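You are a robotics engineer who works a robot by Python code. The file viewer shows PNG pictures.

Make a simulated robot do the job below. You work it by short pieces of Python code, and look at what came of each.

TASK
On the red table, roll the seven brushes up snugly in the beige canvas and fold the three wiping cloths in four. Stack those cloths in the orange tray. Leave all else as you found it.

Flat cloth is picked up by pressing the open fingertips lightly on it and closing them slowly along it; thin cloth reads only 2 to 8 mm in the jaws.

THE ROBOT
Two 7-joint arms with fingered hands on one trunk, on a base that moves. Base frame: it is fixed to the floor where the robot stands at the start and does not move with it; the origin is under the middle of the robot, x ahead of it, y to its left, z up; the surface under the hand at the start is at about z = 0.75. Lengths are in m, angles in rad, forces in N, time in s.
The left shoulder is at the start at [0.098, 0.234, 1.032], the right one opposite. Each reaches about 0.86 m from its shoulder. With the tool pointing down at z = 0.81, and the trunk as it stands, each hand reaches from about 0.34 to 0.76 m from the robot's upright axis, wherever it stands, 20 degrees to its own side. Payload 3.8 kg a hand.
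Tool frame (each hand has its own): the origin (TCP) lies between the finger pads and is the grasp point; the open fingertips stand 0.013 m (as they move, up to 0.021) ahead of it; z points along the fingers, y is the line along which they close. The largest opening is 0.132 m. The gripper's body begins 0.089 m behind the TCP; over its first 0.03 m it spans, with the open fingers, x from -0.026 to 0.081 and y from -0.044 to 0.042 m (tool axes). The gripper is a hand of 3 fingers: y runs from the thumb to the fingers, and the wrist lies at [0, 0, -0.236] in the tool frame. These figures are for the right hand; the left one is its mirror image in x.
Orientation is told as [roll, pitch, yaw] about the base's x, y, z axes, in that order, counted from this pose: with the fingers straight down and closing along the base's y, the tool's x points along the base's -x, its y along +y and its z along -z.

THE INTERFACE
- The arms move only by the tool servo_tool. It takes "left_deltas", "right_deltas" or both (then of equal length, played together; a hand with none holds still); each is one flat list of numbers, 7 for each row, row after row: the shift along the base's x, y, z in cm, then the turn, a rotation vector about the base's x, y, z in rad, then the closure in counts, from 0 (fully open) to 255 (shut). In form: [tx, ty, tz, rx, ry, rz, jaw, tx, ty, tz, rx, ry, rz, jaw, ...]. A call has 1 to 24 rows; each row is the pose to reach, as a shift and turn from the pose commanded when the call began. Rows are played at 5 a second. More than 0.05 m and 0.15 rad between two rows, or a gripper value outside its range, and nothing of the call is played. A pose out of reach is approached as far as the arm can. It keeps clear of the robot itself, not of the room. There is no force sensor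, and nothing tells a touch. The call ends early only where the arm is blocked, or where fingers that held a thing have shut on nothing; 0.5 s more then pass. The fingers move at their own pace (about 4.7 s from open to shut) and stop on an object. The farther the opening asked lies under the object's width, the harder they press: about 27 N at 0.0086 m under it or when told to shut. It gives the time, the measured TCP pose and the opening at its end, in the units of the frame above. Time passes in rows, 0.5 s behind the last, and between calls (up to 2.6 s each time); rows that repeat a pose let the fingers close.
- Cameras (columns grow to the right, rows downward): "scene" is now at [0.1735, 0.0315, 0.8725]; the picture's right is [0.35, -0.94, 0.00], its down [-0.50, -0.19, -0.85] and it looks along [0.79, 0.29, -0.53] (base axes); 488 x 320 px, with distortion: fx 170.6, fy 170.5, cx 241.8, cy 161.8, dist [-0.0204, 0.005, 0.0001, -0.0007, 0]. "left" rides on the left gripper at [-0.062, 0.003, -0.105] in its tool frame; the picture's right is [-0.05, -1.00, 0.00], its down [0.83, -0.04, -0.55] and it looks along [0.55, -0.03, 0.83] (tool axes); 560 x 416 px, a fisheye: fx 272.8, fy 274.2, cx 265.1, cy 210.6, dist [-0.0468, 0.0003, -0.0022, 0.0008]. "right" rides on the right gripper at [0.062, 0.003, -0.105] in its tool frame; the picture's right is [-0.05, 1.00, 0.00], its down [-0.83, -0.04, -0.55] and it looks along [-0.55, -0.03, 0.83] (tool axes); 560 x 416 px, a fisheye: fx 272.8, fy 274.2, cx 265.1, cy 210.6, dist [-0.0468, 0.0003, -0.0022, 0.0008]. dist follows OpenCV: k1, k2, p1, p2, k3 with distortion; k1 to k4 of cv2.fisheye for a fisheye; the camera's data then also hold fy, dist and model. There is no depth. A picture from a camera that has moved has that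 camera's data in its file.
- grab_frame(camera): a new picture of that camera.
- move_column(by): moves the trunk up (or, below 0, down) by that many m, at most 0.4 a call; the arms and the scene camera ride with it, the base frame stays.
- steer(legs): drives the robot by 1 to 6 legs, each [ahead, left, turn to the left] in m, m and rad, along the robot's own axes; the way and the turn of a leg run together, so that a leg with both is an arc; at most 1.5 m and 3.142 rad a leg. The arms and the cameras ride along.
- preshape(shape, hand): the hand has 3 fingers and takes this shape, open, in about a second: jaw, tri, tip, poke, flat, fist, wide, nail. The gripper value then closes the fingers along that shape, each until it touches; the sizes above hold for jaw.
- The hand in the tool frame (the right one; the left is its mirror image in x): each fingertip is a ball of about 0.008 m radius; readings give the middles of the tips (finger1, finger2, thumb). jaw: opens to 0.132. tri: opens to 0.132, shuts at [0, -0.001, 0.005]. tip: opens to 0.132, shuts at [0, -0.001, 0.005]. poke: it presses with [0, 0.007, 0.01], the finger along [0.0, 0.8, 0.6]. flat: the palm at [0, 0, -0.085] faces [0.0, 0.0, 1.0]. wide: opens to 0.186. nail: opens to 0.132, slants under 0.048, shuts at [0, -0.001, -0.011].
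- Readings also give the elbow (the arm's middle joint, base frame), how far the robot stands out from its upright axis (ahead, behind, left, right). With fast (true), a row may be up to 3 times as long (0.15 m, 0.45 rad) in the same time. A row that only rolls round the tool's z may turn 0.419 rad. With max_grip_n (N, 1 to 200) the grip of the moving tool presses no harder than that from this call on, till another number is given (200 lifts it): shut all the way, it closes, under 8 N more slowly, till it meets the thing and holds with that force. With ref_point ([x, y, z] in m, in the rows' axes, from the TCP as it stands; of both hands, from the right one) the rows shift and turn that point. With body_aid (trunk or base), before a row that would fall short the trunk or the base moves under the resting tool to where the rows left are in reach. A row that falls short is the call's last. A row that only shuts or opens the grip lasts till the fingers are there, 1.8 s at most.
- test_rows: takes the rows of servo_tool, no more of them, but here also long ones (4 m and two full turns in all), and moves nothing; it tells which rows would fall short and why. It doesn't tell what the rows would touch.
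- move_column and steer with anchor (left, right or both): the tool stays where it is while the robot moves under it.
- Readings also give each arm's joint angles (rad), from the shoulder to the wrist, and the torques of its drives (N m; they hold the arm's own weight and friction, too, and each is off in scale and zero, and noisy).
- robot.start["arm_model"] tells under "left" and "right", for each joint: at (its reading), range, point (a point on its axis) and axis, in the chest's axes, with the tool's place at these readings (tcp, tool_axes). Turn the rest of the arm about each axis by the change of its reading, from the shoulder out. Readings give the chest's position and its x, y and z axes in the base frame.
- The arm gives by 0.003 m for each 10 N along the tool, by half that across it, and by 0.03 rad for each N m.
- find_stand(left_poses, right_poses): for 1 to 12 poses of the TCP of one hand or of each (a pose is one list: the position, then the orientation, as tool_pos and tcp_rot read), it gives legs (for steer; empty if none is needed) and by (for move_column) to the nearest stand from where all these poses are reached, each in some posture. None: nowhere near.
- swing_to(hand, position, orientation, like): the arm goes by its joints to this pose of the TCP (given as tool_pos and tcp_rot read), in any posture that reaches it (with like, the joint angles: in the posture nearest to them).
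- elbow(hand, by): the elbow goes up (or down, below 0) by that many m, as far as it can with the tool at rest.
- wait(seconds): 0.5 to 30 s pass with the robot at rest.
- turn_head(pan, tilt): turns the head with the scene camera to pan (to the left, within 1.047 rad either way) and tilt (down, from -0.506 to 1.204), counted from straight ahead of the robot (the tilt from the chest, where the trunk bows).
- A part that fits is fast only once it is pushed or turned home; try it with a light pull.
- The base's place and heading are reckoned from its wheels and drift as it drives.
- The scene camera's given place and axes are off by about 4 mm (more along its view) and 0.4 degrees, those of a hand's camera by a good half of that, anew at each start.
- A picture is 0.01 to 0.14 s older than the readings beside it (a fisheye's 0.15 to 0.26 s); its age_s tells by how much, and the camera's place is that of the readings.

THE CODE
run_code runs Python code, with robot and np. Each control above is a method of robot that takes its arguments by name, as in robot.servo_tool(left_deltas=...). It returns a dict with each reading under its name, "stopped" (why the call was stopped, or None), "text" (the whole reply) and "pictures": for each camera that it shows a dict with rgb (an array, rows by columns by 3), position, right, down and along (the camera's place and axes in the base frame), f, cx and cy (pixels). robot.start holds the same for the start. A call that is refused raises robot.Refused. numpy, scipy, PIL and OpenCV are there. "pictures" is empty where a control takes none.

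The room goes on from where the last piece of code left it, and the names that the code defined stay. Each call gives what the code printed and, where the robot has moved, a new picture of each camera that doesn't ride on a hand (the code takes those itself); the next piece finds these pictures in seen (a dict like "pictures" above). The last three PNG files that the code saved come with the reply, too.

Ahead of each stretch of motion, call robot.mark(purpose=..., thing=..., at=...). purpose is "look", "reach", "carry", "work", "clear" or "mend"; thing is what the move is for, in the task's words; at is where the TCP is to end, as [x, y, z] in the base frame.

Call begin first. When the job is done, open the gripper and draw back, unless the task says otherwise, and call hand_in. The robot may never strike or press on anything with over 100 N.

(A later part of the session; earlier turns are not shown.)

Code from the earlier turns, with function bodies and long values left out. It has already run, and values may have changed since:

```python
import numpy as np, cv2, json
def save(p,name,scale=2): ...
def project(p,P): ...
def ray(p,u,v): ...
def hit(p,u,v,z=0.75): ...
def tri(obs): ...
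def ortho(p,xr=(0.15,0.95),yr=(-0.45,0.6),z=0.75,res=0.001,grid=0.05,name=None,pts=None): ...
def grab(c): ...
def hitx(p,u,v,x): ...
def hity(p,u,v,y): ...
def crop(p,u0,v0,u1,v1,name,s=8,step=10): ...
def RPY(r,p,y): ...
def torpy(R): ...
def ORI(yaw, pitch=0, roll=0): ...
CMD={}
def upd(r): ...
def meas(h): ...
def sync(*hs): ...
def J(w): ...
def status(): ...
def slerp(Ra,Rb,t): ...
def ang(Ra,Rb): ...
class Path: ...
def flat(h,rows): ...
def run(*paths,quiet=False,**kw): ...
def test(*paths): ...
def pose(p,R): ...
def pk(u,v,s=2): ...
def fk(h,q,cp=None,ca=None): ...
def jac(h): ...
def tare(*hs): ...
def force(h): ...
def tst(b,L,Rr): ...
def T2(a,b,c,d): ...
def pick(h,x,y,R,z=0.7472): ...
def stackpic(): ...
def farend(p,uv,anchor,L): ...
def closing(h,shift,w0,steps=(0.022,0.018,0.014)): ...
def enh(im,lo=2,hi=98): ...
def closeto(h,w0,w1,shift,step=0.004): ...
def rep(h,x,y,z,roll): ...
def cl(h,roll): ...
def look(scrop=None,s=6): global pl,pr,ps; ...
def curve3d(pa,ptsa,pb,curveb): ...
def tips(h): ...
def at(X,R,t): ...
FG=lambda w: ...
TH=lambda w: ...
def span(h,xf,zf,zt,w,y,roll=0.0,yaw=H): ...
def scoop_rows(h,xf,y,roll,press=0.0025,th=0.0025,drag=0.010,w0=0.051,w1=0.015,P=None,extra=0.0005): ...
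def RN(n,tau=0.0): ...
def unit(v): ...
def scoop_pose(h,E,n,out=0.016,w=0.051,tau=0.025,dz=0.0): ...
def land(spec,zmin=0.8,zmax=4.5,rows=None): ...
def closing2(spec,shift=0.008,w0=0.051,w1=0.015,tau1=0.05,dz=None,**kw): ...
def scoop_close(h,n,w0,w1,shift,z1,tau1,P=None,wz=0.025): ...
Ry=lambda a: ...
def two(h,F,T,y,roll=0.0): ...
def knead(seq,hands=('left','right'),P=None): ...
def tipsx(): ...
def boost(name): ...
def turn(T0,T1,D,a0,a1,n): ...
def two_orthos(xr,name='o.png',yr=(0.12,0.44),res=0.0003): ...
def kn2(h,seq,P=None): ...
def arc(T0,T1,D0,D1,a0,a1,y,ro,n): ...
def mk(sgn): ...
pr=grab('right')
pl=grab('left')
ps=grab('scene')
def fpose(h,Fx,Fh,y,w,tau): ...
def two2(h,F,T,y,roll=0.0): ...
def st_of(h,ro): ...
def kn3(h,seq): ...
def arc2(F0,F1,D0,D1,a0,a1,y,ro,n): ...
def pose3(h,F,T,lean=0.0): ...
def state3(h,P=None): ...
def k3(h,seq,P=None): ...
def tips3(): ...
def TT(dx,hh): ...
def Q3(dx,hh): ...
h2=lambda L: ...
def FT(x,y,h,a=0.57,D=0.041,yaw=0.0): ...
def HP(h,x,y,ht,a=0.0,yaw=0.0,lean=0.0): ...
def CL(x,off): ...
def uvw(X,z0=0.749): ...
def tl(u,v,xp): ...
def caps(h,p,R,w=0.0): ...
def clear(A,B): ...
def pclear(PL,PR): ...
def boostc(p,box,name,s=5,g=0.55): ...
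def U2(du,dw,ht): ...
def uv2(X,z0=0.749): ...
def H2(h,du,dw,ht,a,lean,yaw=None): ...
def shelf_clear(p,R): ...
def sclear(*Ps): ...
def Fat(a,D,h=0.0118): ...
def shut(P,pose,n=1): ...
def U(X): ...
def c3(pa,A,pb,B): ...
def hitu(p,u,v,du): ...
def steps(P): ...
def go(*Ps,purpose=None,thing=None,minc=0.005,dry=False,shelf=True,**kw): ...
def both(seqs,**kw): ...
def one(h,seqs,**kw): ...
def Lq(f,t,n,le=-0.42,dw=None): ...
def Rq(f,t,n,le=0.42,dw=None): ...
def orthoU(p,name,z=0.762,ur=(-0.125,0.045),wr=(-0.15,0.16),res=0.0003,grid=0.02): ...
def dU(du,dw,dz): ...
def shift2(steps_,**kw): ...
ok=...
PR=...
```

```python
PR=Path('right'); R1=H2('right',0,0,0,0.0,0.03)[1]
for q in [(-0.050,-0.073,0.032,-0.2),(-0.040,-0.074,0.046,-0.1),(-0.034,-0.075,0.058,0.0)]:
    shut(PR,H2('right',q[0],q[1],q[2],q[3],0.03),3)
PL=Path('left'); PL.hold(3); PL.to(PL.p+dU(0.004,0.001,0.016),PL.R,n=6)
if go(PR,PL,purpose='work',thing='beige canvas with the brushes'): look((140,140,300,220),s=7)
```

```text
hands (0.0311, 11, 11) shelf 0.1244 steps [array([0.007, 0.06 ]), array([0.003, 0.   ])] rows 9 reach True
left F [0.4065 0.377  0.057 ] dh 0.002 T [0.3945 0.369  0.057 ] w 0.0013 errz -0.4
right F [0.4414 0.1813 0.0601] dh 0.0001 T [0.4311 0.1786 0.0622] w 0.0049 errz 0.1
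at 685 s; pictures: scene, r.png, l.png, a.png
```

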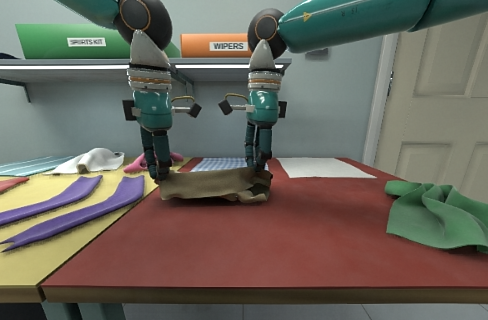

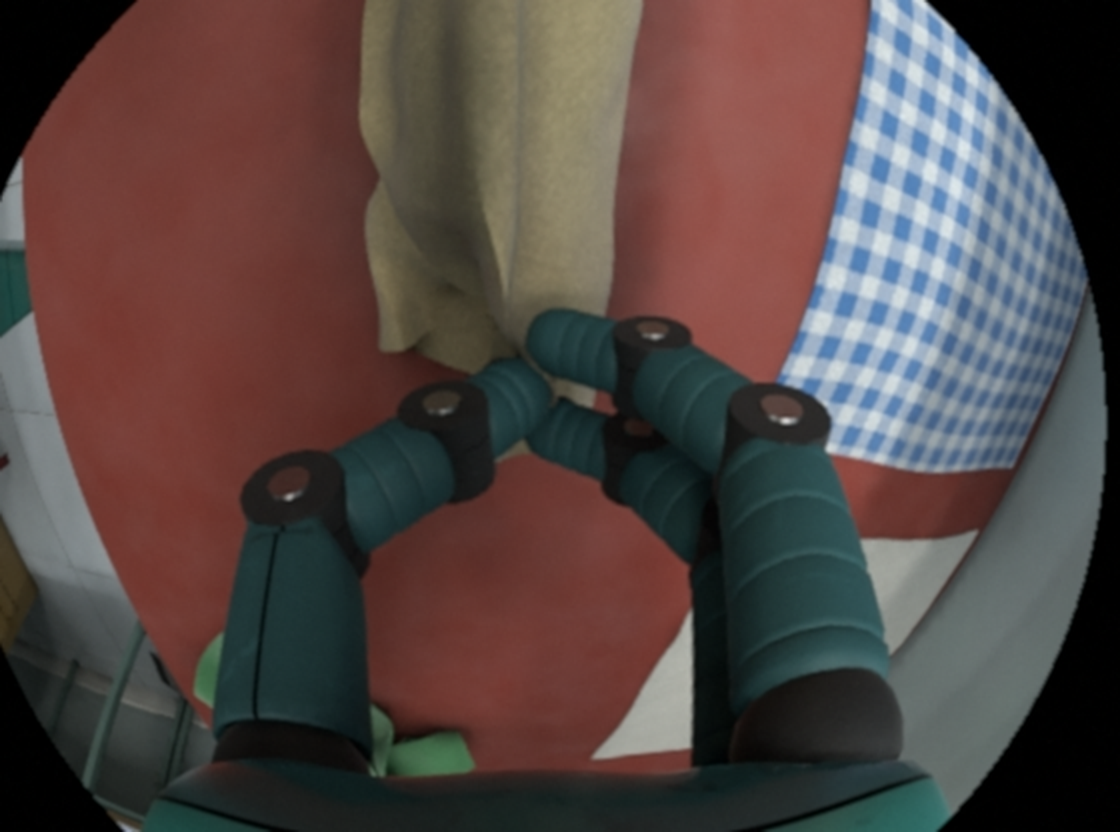

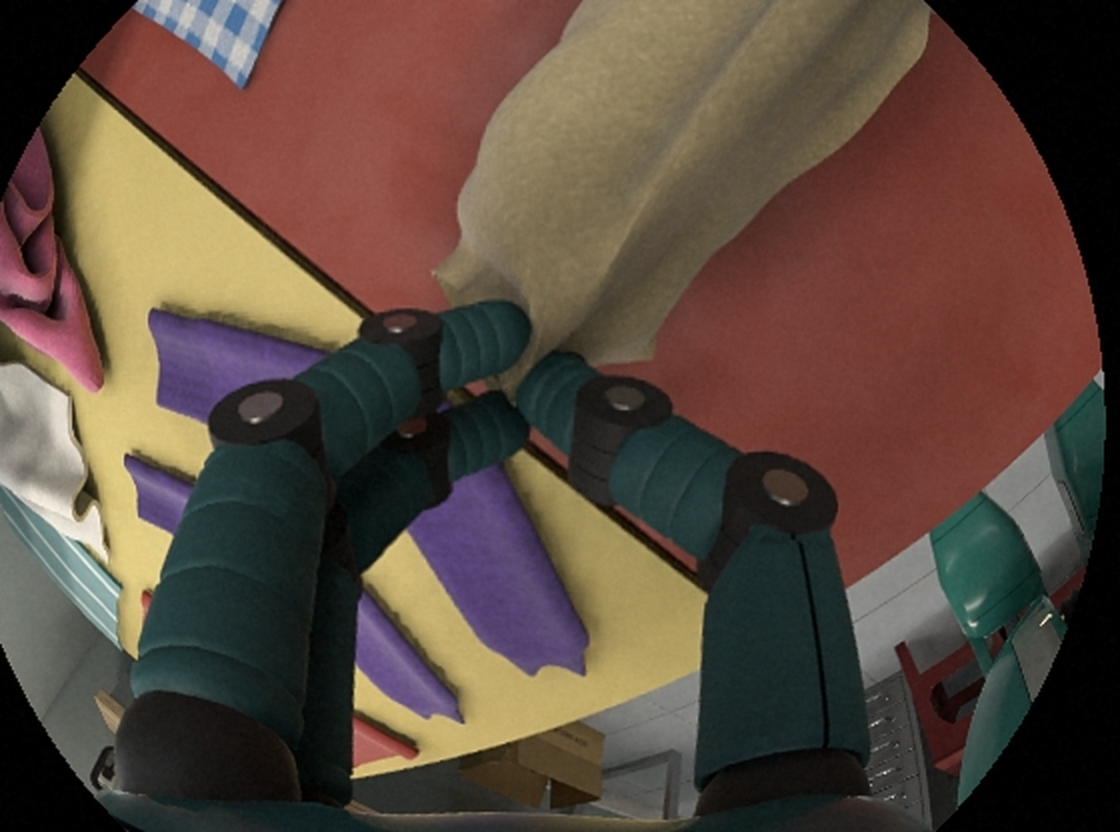

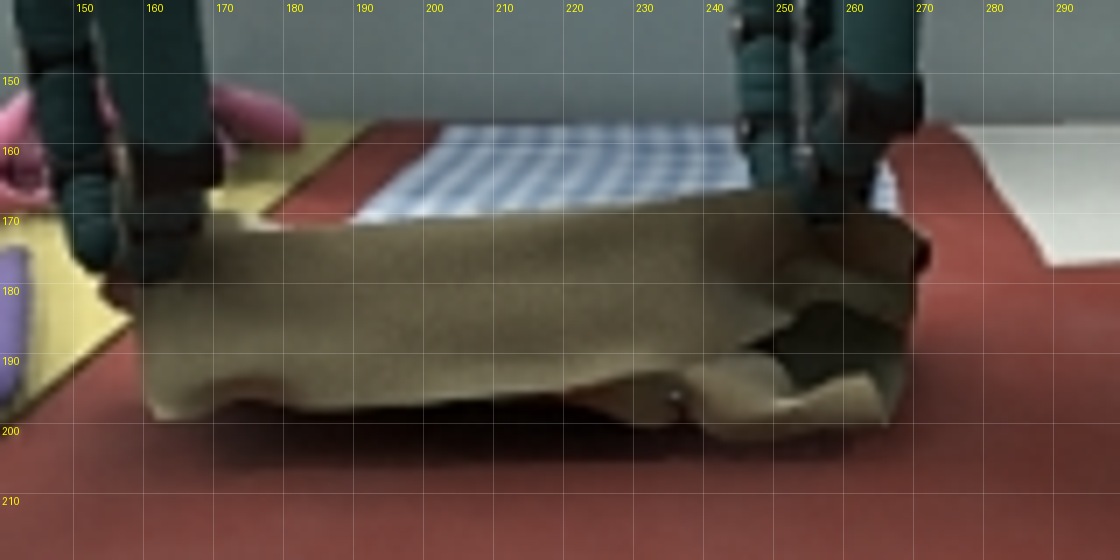

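```python
PR=Path('right')
for q in [(-0.012,-0.072,0.056,0.1),(0.012,-0.066,0.048,0.2),(0.034,-0.058,0.034,0.25),(0.046,-0.052,0.020,0.25)]:
    shut(PR,H2('right',q[0],q[1],q[2],q[3],0.25),2)
s=state3('right',PR); F=uv2(s[0:3],0);T=uv2(s[3:6],0); print(F,T)
k3('right',[(U2(F[0]+0.014,F[1],F[2]-0.003),U2(T[0]-0.002,T[1],T[2]+0.002),0.25,3),(U2(0.066,-0.060,0.056),U2(0.028,-0.060,0.060),0.25,3),(U2(-0.045,-0.085,0.058),U2(-0.092,-0.085,0.058),0.10,6)],PR)
PL=Path('left'); PL.to(PL.p+dU(0.003,-0.001,-0.013),PL.R,n=6)
if go(PR,PL,purpose='mend',thing='right end of the beige canvas'): look((140,140,300,220),s=7)
```

```text
[ 0.0543 -0.052   0.0179] [ 0.0377 -0.052   0.0221]
hands (0.0413, 11, 11) shelf -0.0046 steps [array([0.02 , 0.121]), array([0.002, 0.   ])] rows 20 reach True
NOT RUN
at 685 s; pictures: scene
```

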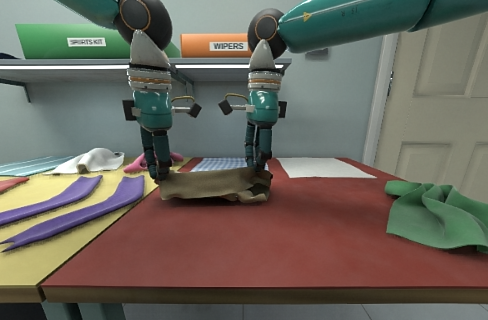

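```python
PR=Path('right')
for q in [(-0.012,-0.072,0.056,0.0),(0.012,-0.066,0.048,0.03),(0.034,-0.058,0.034,0.05),(0.046,-0.052,0.020,0.05)]:
    shut(PR,H2('right',q[0],q[1],q[2],q[3],0.22),2)
s=state3('right',PR); F=uv2(s[0:3],0);T=uv2(s[3:6],0); print(F,T)
k3('right',[(U2(F[0]+0.014,F[1],F[2]-0.001),U2(T[0]-0.002,T[1],T[2]-0.001),0.22,3),(U2(0.064,-0.060,0.056),U2(0.026,-0.060,0.055),0.22,3),(U2(-0.045,-0.085,0.058),U2(-0.092,-0.085,0.058),0.10,6)],PR)
PL=Path('left'); PL.to(PL.p+dU(0.003,-0.001,-0.013),PL.R,n=6)
if go(PR,PL,purpose='mend',thing='right end of the beige canvas'): look((140,140,300,220),s=7)
```

```text
[ 0.0545 -0.052   0.0196] [ 0.0375 -0.052   0.0204]
hands (0.0396, 11, 11) shelf 0.0324 steps [array([0.019, 0.095]), array([0.002, 0.   ])] rows 20 reach True
left F [0.4091 0.377  0.0441] dh 0.002 T [0.3971 0.369  0.0441] w 0.0013 errz -0.3
right F [0.4254 0.1678 0.0582] dh 0.0011 T [0.3805 0.1588 0.0581] w 0.029 errz -0.1
at 690 s; pictures: scene, r.png, l.png, a.png
```

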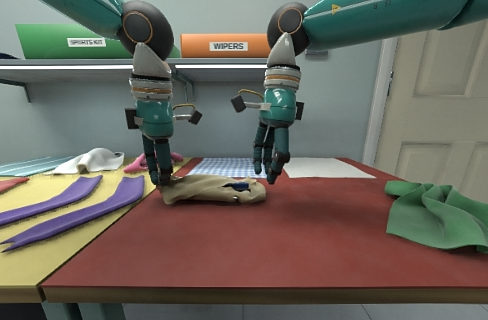

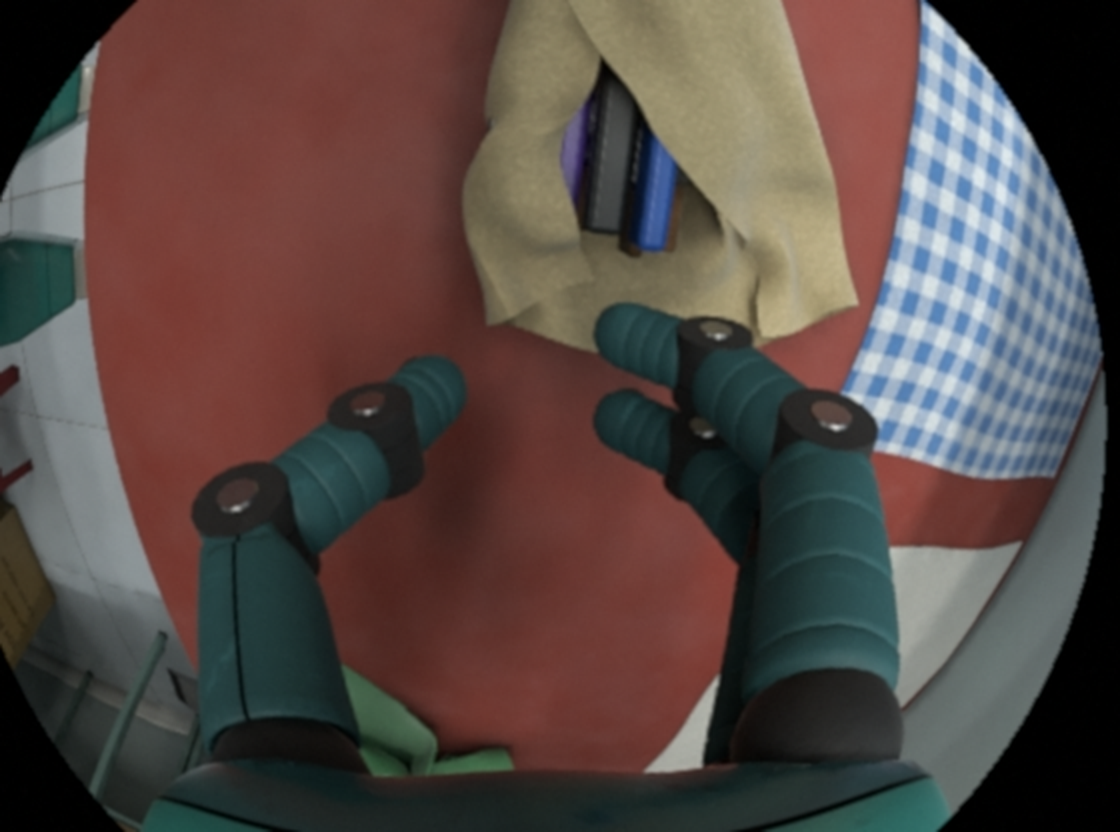

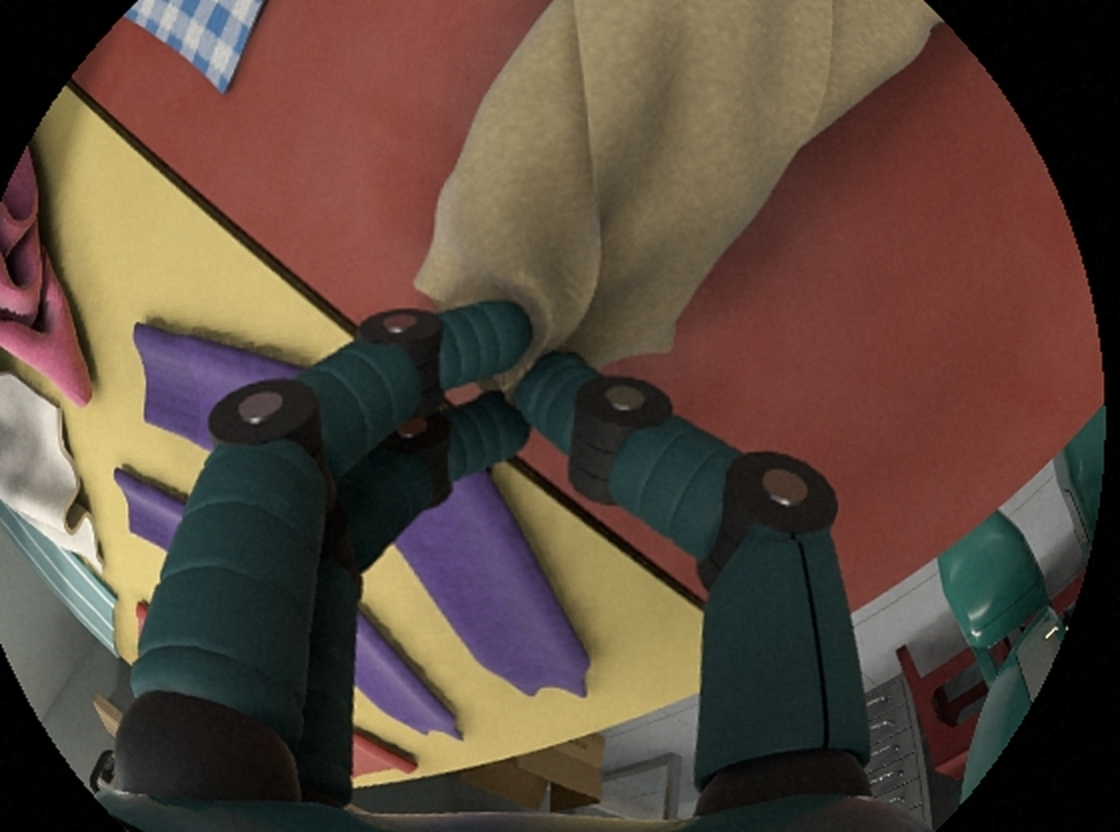

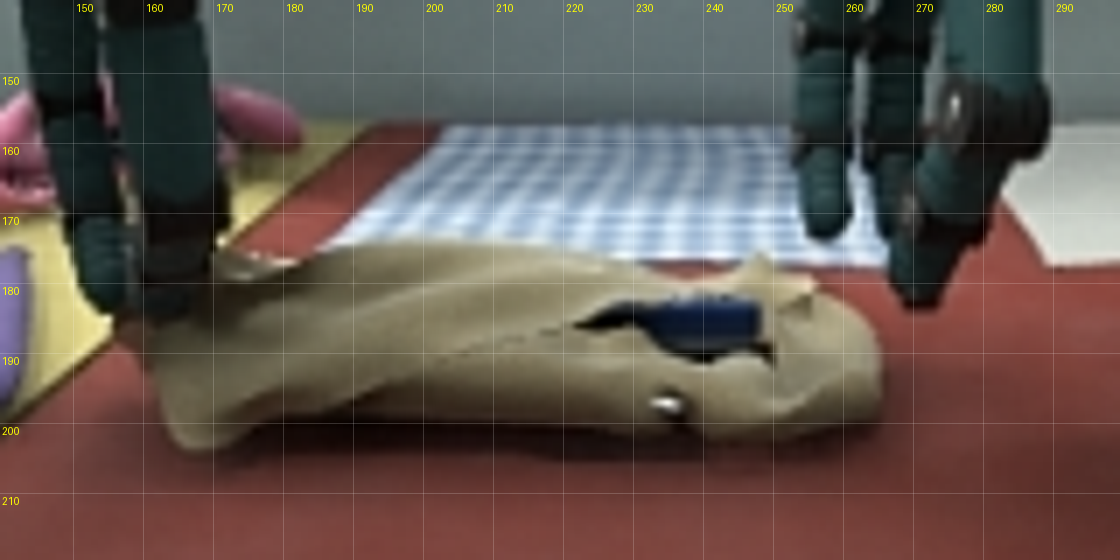

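```python
orthoU(pr,'o1.png',ur=(-0.10,0.08),wr=(-0.14,0.04),res=0.0002); crop(pr,220,20,330,185,'c1.png',s=6); crop(ps,215,170,275,207,'c2.png',s=18,step=5)
print('lip',c3(pr,h2([(601,62),(580,110),(562,150),(570,195),(582,245),(592,280),(545,298),(490,324)]),ps,[(222,186),(230,186),(235,189.5),(240,191),(247,189.5),(251,192),(250.5,197),(255,194),(262,192.5),(265,194)]))
for nm,a,b in [('blue',(652,248),(247.5,183)),('ocorner',(858,304),(256,180))]:
    X,e=tri([(pr,*h2([a])[0]),(ps,*b)]); print(nm,U(X),np.round(e,4))
```

```text
lip [[-0.045, -0.008, 0.028], [-0.05, -0.021, 0.022], [-0.056, -0.033, 0.021], [-0.054, -0.046, 0.021], [-0.05, -0.063, 0.008], [-0.047, -0.075, 0.008], [-0.062, -0.078, 0.014], [-0.079, -0.079, 0.021]]
blue [-0.031, -0.056, 0.027] [0.005 0.005]
ocorner [0.064, -0.092, -0.005] [0.0054 0.0054]
at 690 s; pictures: o1.png, c1.png, c2.png
```

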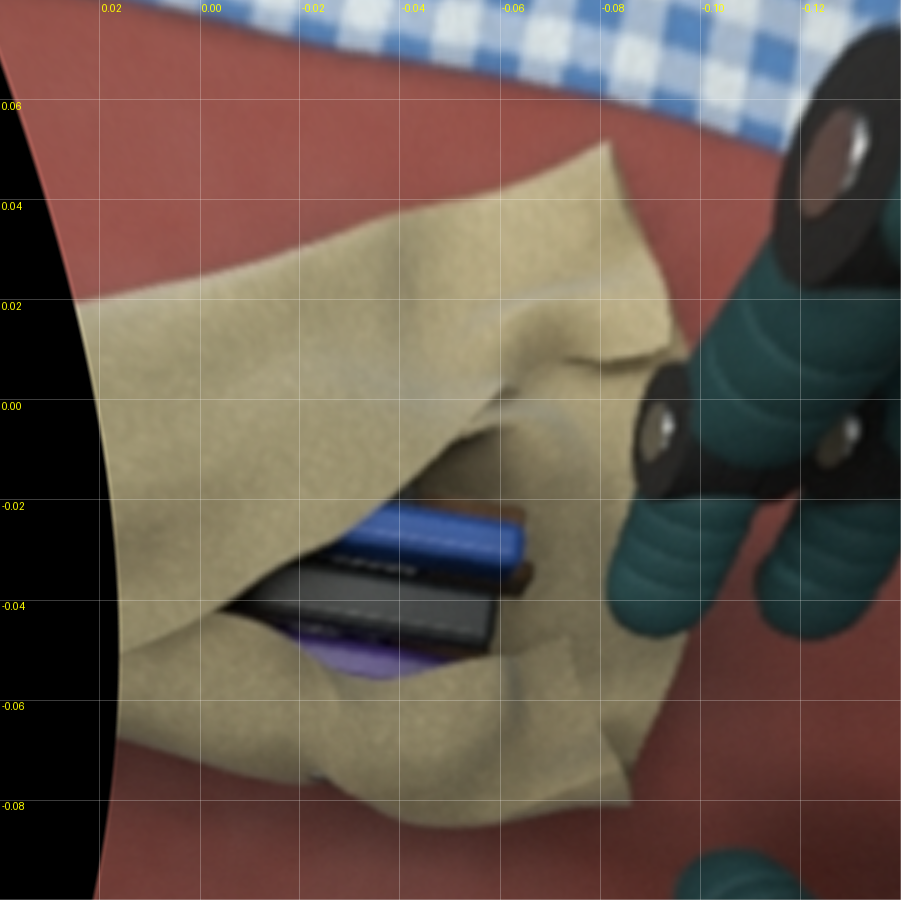

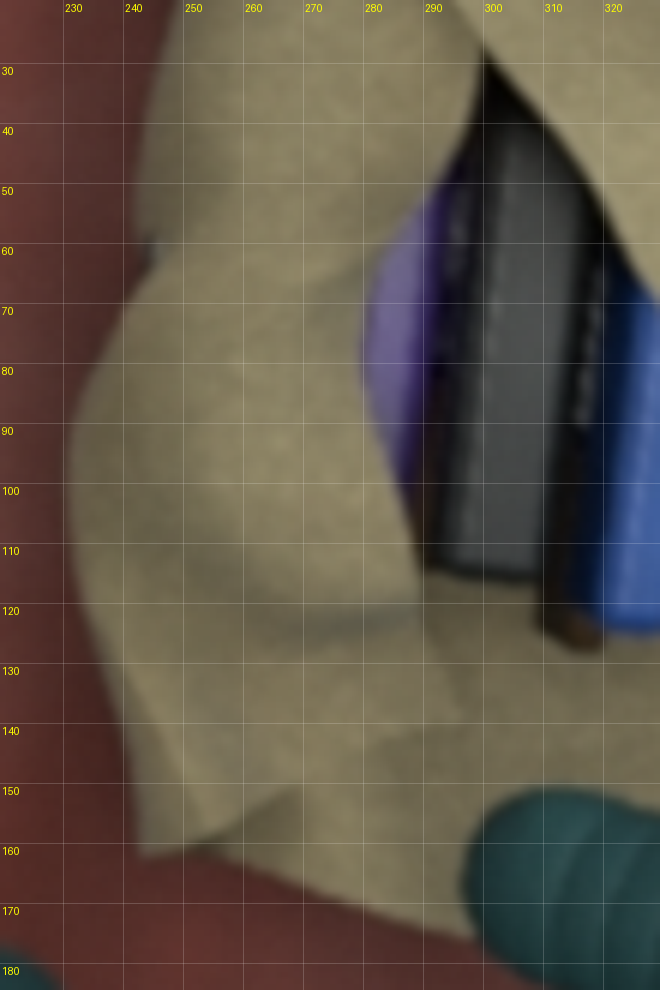

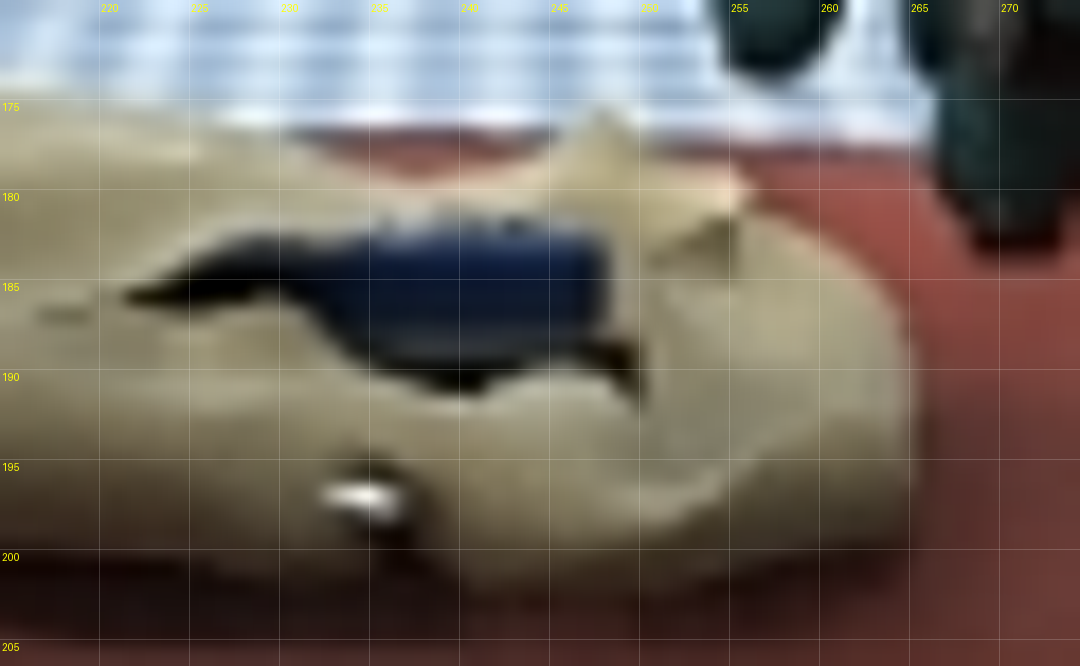

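```python
PR=k3('right',[(U2(-0.052,-0.083,0.034),U2(-0.085,-0.073,0.034),0.0,4),(U2(-0.054,-0.082,0.0115),U2(-0.085,-0.071,0.0115),-0.06,5)])
if go(PR,purpose='reach',thing='inner corner of the beige canvas'): look((215,160,300,215),s=12); print([U(t+[0,0,-0.0015]) for t in tips('right')])
```

```text
hands (0.0336, 11, 11) shelf 0.1433 steps [array([0.006, 0.095])] rows 9 reach True
left F [0.4092 0.3768 0.0437] dh 0.002 T [0.3972 0.3689 0.0437] w 0.0013 errz -0.7
right F [0.4176 0.1688 0.0114] dh -0.001 T [0.3843 0.1744 0.0116] w 0.0149 errz -0.2
[[-0.049, -0.071, 0.011], [-0.058, -0.093, 0.012], [-0.085, -0.07, 0.012]]
at 692 s; pictures: scene, r.png, l.png, a.png
```

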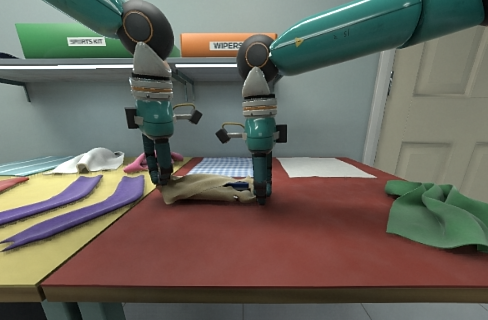

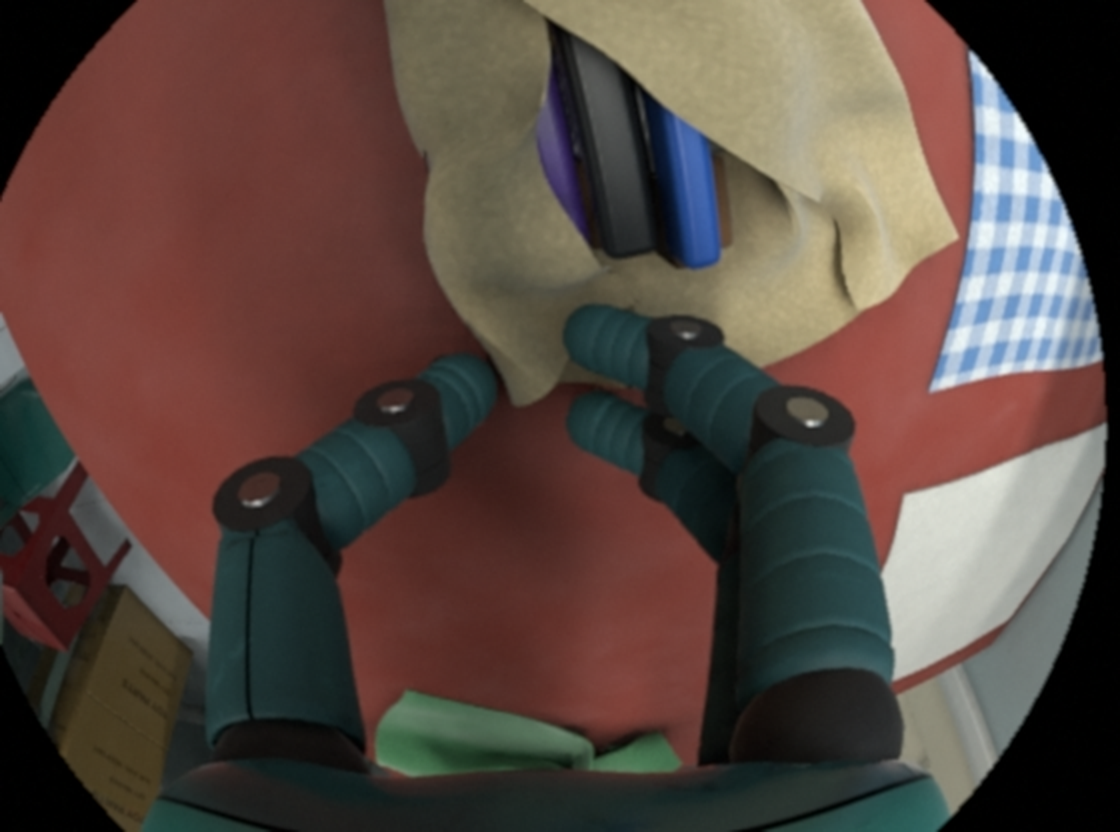

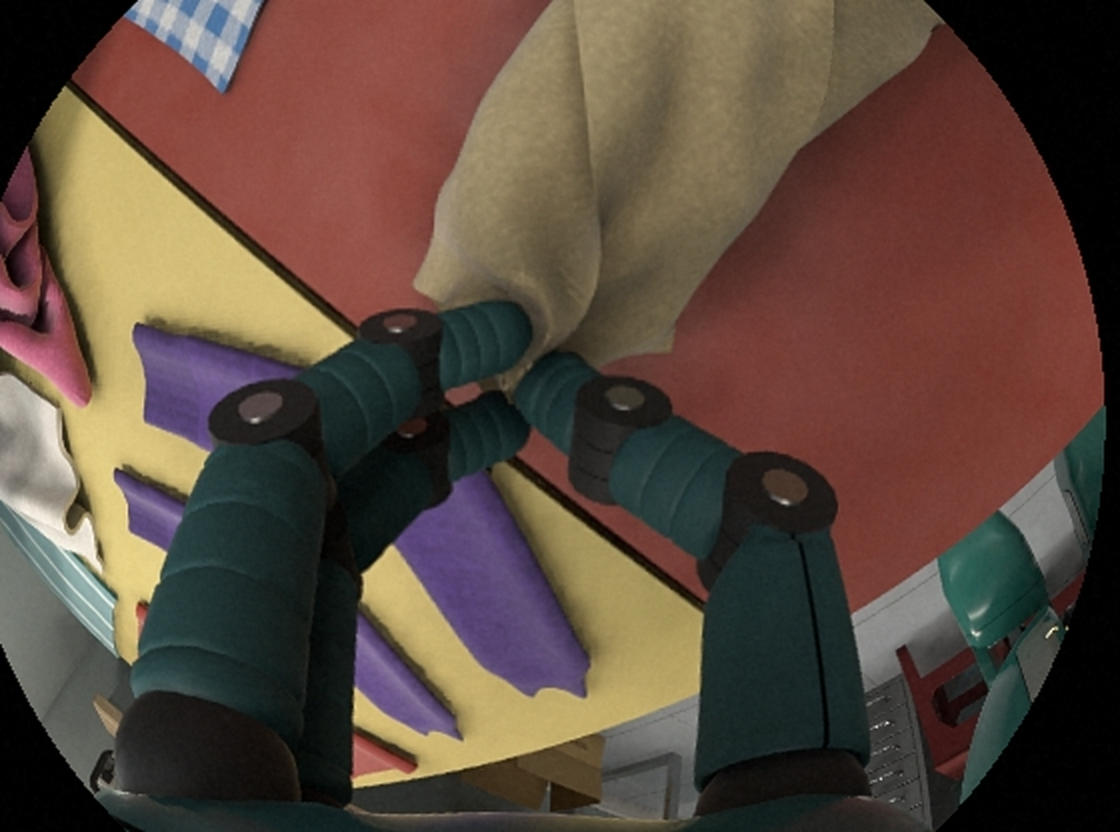

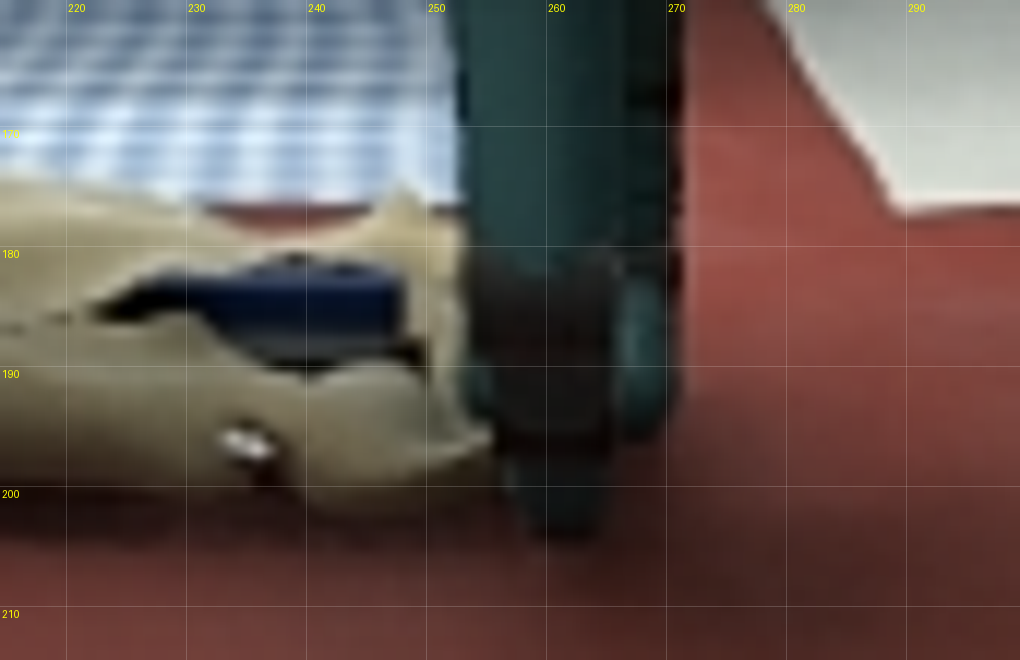

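```python
import inspect
look((140,140,300,220),s=7)
print(tips3())
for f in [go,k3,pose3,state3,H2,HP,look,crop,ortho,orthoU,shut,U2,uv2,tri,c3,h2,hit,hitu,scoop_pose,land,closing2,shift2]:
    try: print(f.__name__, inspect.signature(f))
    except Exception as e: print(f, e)
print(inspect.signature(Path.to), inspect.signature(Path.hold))
```

```text
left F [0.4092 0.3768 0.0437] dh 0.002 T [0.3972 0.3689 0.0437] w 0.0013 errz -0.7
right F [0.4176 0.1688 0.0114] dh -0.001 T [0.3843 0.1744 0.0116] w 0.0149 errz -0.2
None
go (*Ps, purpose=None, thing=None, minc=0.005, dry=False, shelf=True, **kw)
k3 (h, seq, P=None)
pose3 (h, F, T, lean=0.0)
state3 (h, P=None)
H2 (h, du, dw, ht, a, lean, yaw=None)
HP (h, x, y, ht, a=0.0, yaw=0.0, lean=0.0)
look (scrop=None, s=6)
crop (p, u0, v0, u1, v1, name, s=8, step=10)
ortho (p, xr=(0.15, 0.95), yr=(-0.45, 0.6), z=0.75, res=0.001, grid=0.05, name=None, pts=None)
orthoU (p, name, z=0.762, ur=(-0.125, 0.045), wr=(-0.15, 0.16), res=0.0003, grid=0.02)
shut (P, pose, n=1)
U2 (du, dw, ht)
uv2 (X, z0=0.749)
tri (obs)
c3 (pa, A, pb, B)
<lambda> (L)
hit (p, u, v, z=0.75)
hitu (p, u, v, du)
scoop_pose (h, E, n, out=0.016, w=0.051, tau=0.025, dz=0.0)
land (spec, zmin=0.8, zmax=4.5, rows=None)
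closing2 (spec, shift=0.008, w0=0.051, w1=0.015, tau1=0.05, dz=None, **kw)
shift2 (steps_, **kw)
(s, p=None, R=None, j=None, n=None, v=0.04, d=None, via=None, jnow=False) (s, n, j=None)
at 692 s; pictures: r.png, l.png, a.png
```

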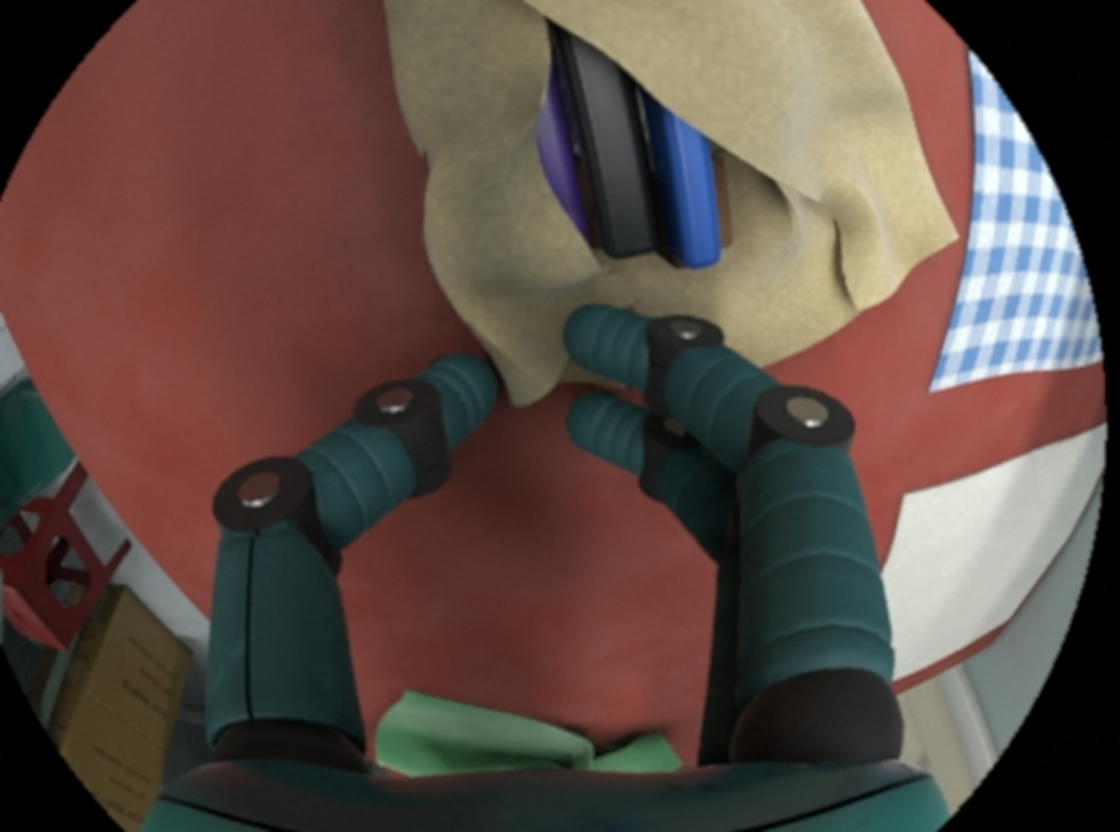

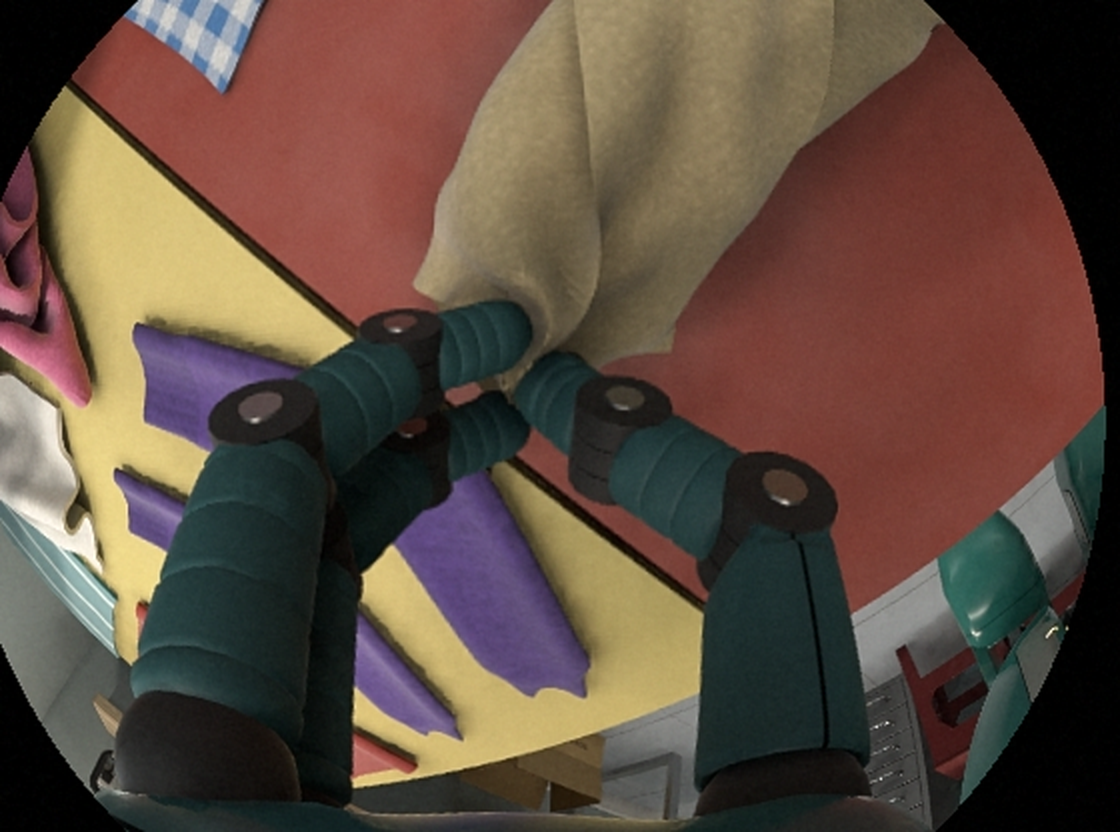

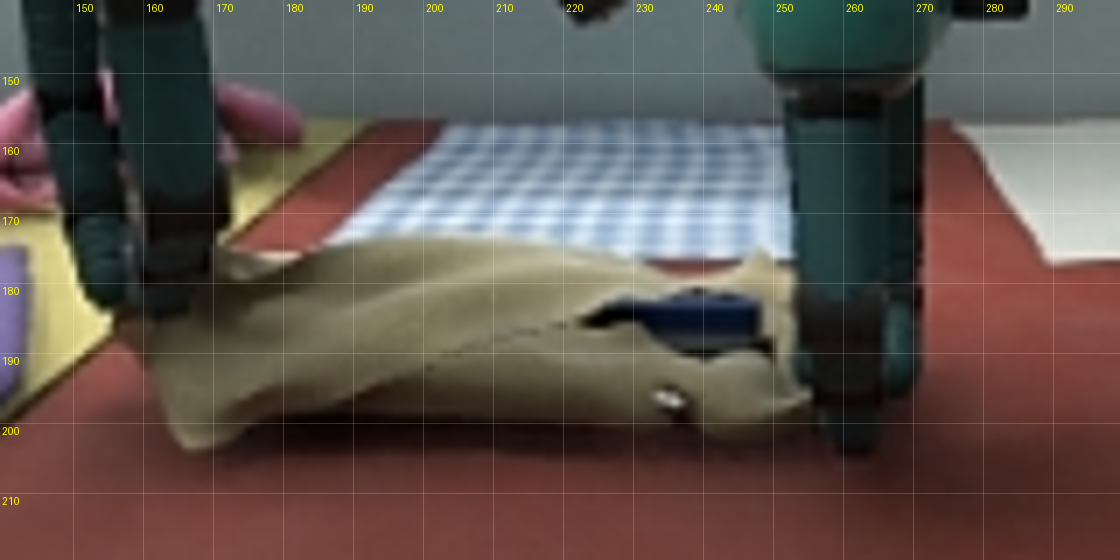

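```python
print(state3('right')); print(state3('left'))
print(U2(-0.054,-0.082,0.0115), U2(-0.085,-0.071,0.0115))
print(uv2(np.array([0.4176,0.1688,0.76])))
import dis
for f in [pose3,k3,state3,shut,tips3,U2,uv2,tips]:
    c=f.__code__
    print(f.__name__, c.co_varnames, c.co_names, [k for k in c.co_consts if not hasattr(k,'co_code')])
print(CMD['right'][0],CMD['right'][2],CMD['left'][0],CMD['left'][2])
print(tips('right'))
```

```text
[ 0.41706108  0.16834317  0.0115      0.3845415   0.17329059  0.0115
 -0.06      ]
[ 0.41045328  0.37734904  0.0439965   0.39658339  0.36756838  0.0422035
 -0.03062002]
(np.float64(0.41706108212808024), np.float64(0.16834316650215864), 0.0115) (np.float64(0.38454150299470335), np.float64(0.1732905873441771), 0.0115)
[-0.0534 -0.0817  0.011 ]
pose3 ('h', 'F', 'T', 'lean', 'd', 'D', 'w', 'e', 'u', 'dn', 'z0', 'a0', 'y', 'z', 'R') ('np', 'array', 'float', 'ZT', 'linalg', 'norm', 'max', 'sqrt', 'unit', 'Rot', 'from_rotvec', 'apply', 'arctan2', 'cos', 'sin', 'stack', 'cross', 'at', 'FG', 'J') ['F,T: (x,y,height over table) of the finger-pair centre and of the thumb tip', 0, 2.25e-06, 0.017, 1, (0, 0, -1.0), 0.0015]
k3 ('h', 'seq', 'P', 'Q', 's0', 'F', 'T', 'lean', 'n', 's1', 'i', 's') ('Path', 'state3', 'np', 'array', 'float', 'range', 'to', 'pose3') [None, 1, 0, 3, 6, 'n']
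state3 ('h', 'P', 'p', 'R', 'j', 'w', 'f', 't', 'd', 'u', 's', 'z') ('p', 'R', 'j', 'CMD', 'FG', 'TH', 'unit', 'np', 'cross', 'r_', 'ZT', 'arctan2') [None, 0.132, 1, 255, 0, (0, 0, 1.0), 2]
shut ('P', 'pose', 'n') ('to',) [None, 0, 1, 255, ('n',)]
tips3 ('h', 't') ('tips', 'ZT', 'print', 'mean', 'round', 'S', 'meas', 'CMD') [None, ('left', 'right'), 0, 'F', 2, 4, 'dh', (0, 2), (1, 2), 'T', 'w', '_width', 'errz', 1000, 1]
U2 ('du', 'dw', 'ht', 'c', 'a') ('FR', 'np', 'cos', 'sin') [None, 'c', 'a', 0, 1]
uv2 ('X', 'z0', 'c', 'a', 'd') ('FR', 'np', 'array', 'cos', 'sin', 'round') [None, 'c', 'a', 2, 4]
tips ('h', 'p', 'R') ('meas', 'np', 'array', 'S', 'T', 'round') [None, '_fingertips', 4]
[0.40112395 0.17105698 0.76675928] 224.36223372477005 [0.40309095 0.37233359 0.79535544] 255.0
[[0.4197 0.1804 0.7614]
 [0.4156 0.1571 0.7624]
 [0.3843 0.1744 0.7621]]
at 692 s; pictures: none, as the robot has not moved
```

```python
P=k3('right',[(U2(-0.055,-0.083,0.0100),U2(-0.084,-0.073,0.0095),-0.06,1),
              (U2(-0.0655,-0.0805,0.0100),U2(-0.082,-0.075,0.0095),-0.06,3)])
pose=pose3('right',U2(-0.0655,-0.0805,0.0100),U2(-0.082,-0.075,0.0095),-0.06)
shut(P,pose,2); P.hold(2)
go(P,purpose='reach',thing='beige canvas (inner flap, right corner)',max_grip_n=20)
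look((140,140,300,220),s=7)
```

```text
hands (0.0369, 11, 11) shelf 0.1585 steps [array([0.002, 0.024])] rows 8 reach True
left F [0.4092 0.377  0.0436] dh 0.002 T [0.3972 0.369  0.0436] w 0.0013 errz -0.8
right F [0.4037 0.1688 0.0129] dh -0.0013 T [0.3906 0.171  0.013 ] w 0.0074 errz -0.0
at 694 s; pictures: scene, r.png, l.png, a.png
```

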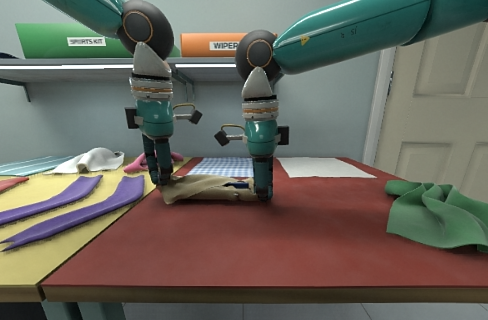

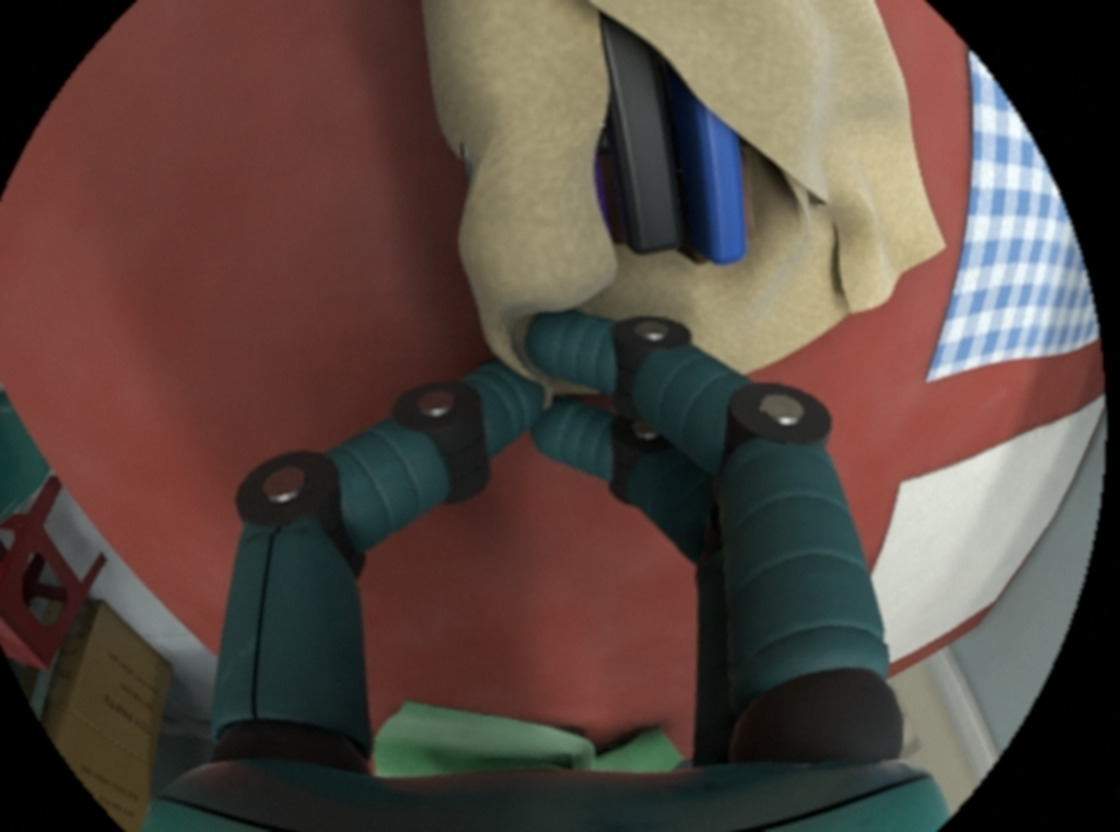

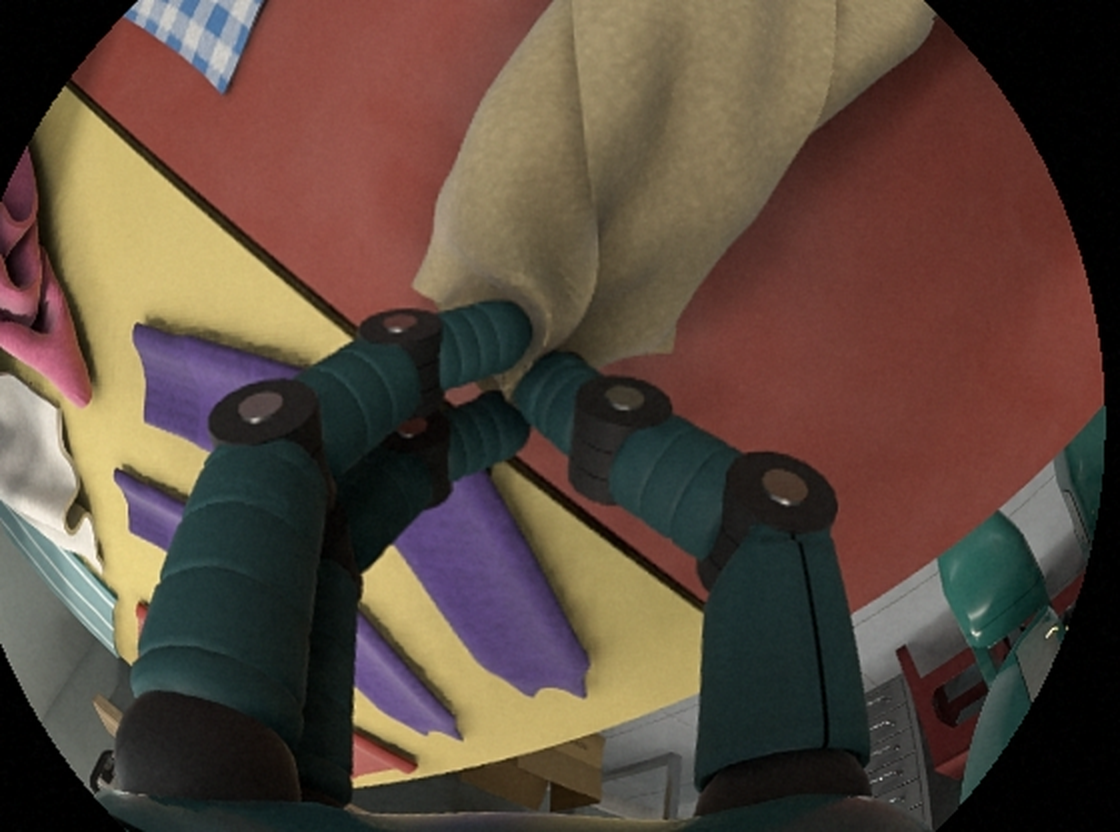

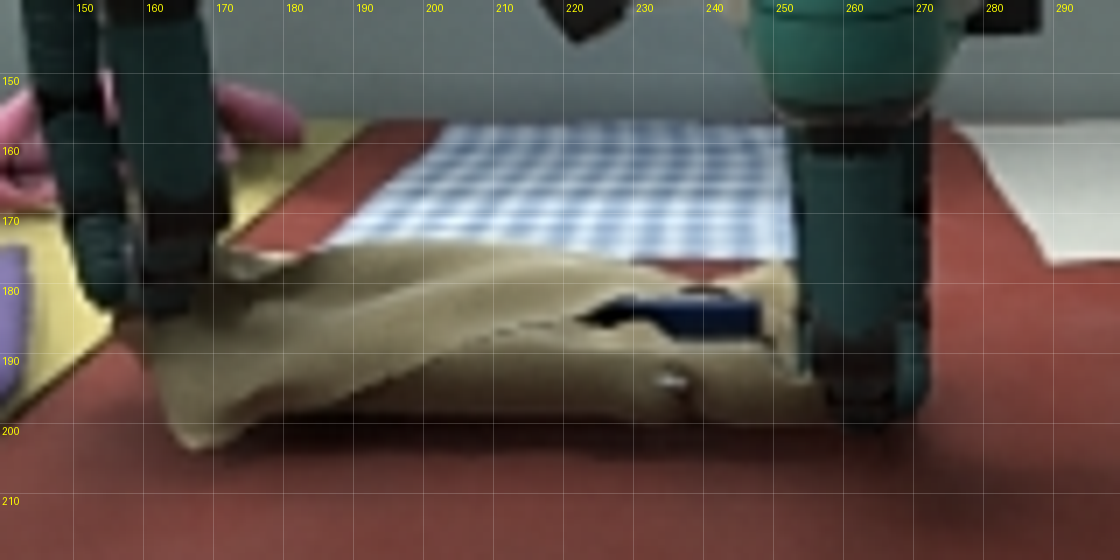

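```python
def mv(h,seq,P=None):
    # seq: (ddu,ddw,dz,rows) shifts from the pose at start, grip unchanged
    P=P or Path(h); p0=P.p.copy() if hasattr(P,'p') else CMD[h][0].copy()
    for a,b,c,n in seq: P.to(p0+dU(a,b,c),n=n)
    return P
P=mv('right',[(0.004,-0.005,0.012,2),(0.016,-0.009,0.026,2)])
go(P,purpose='work',thing='beige canvas (inner flap over the brushes)')
look((140,140,300,220),s=7)
```

```text
hands (0.0334, 11, 11) shelf 0.153 steps [array([0.009, 0.   ])] rows 4 reach True
left F [0.4093 0.3768 0.0437] dh 0.002 T [0.3973 0.3689 0.0438] w 0.0013 errz -0.7
right F [0.4208 0.1632 0.0388] dh -0.0013 T [0.4077 0.1654 0.0389] w 0.0074 errz -0.1
at 695 s; pictures: scene, r.png, l.png, a.png
```

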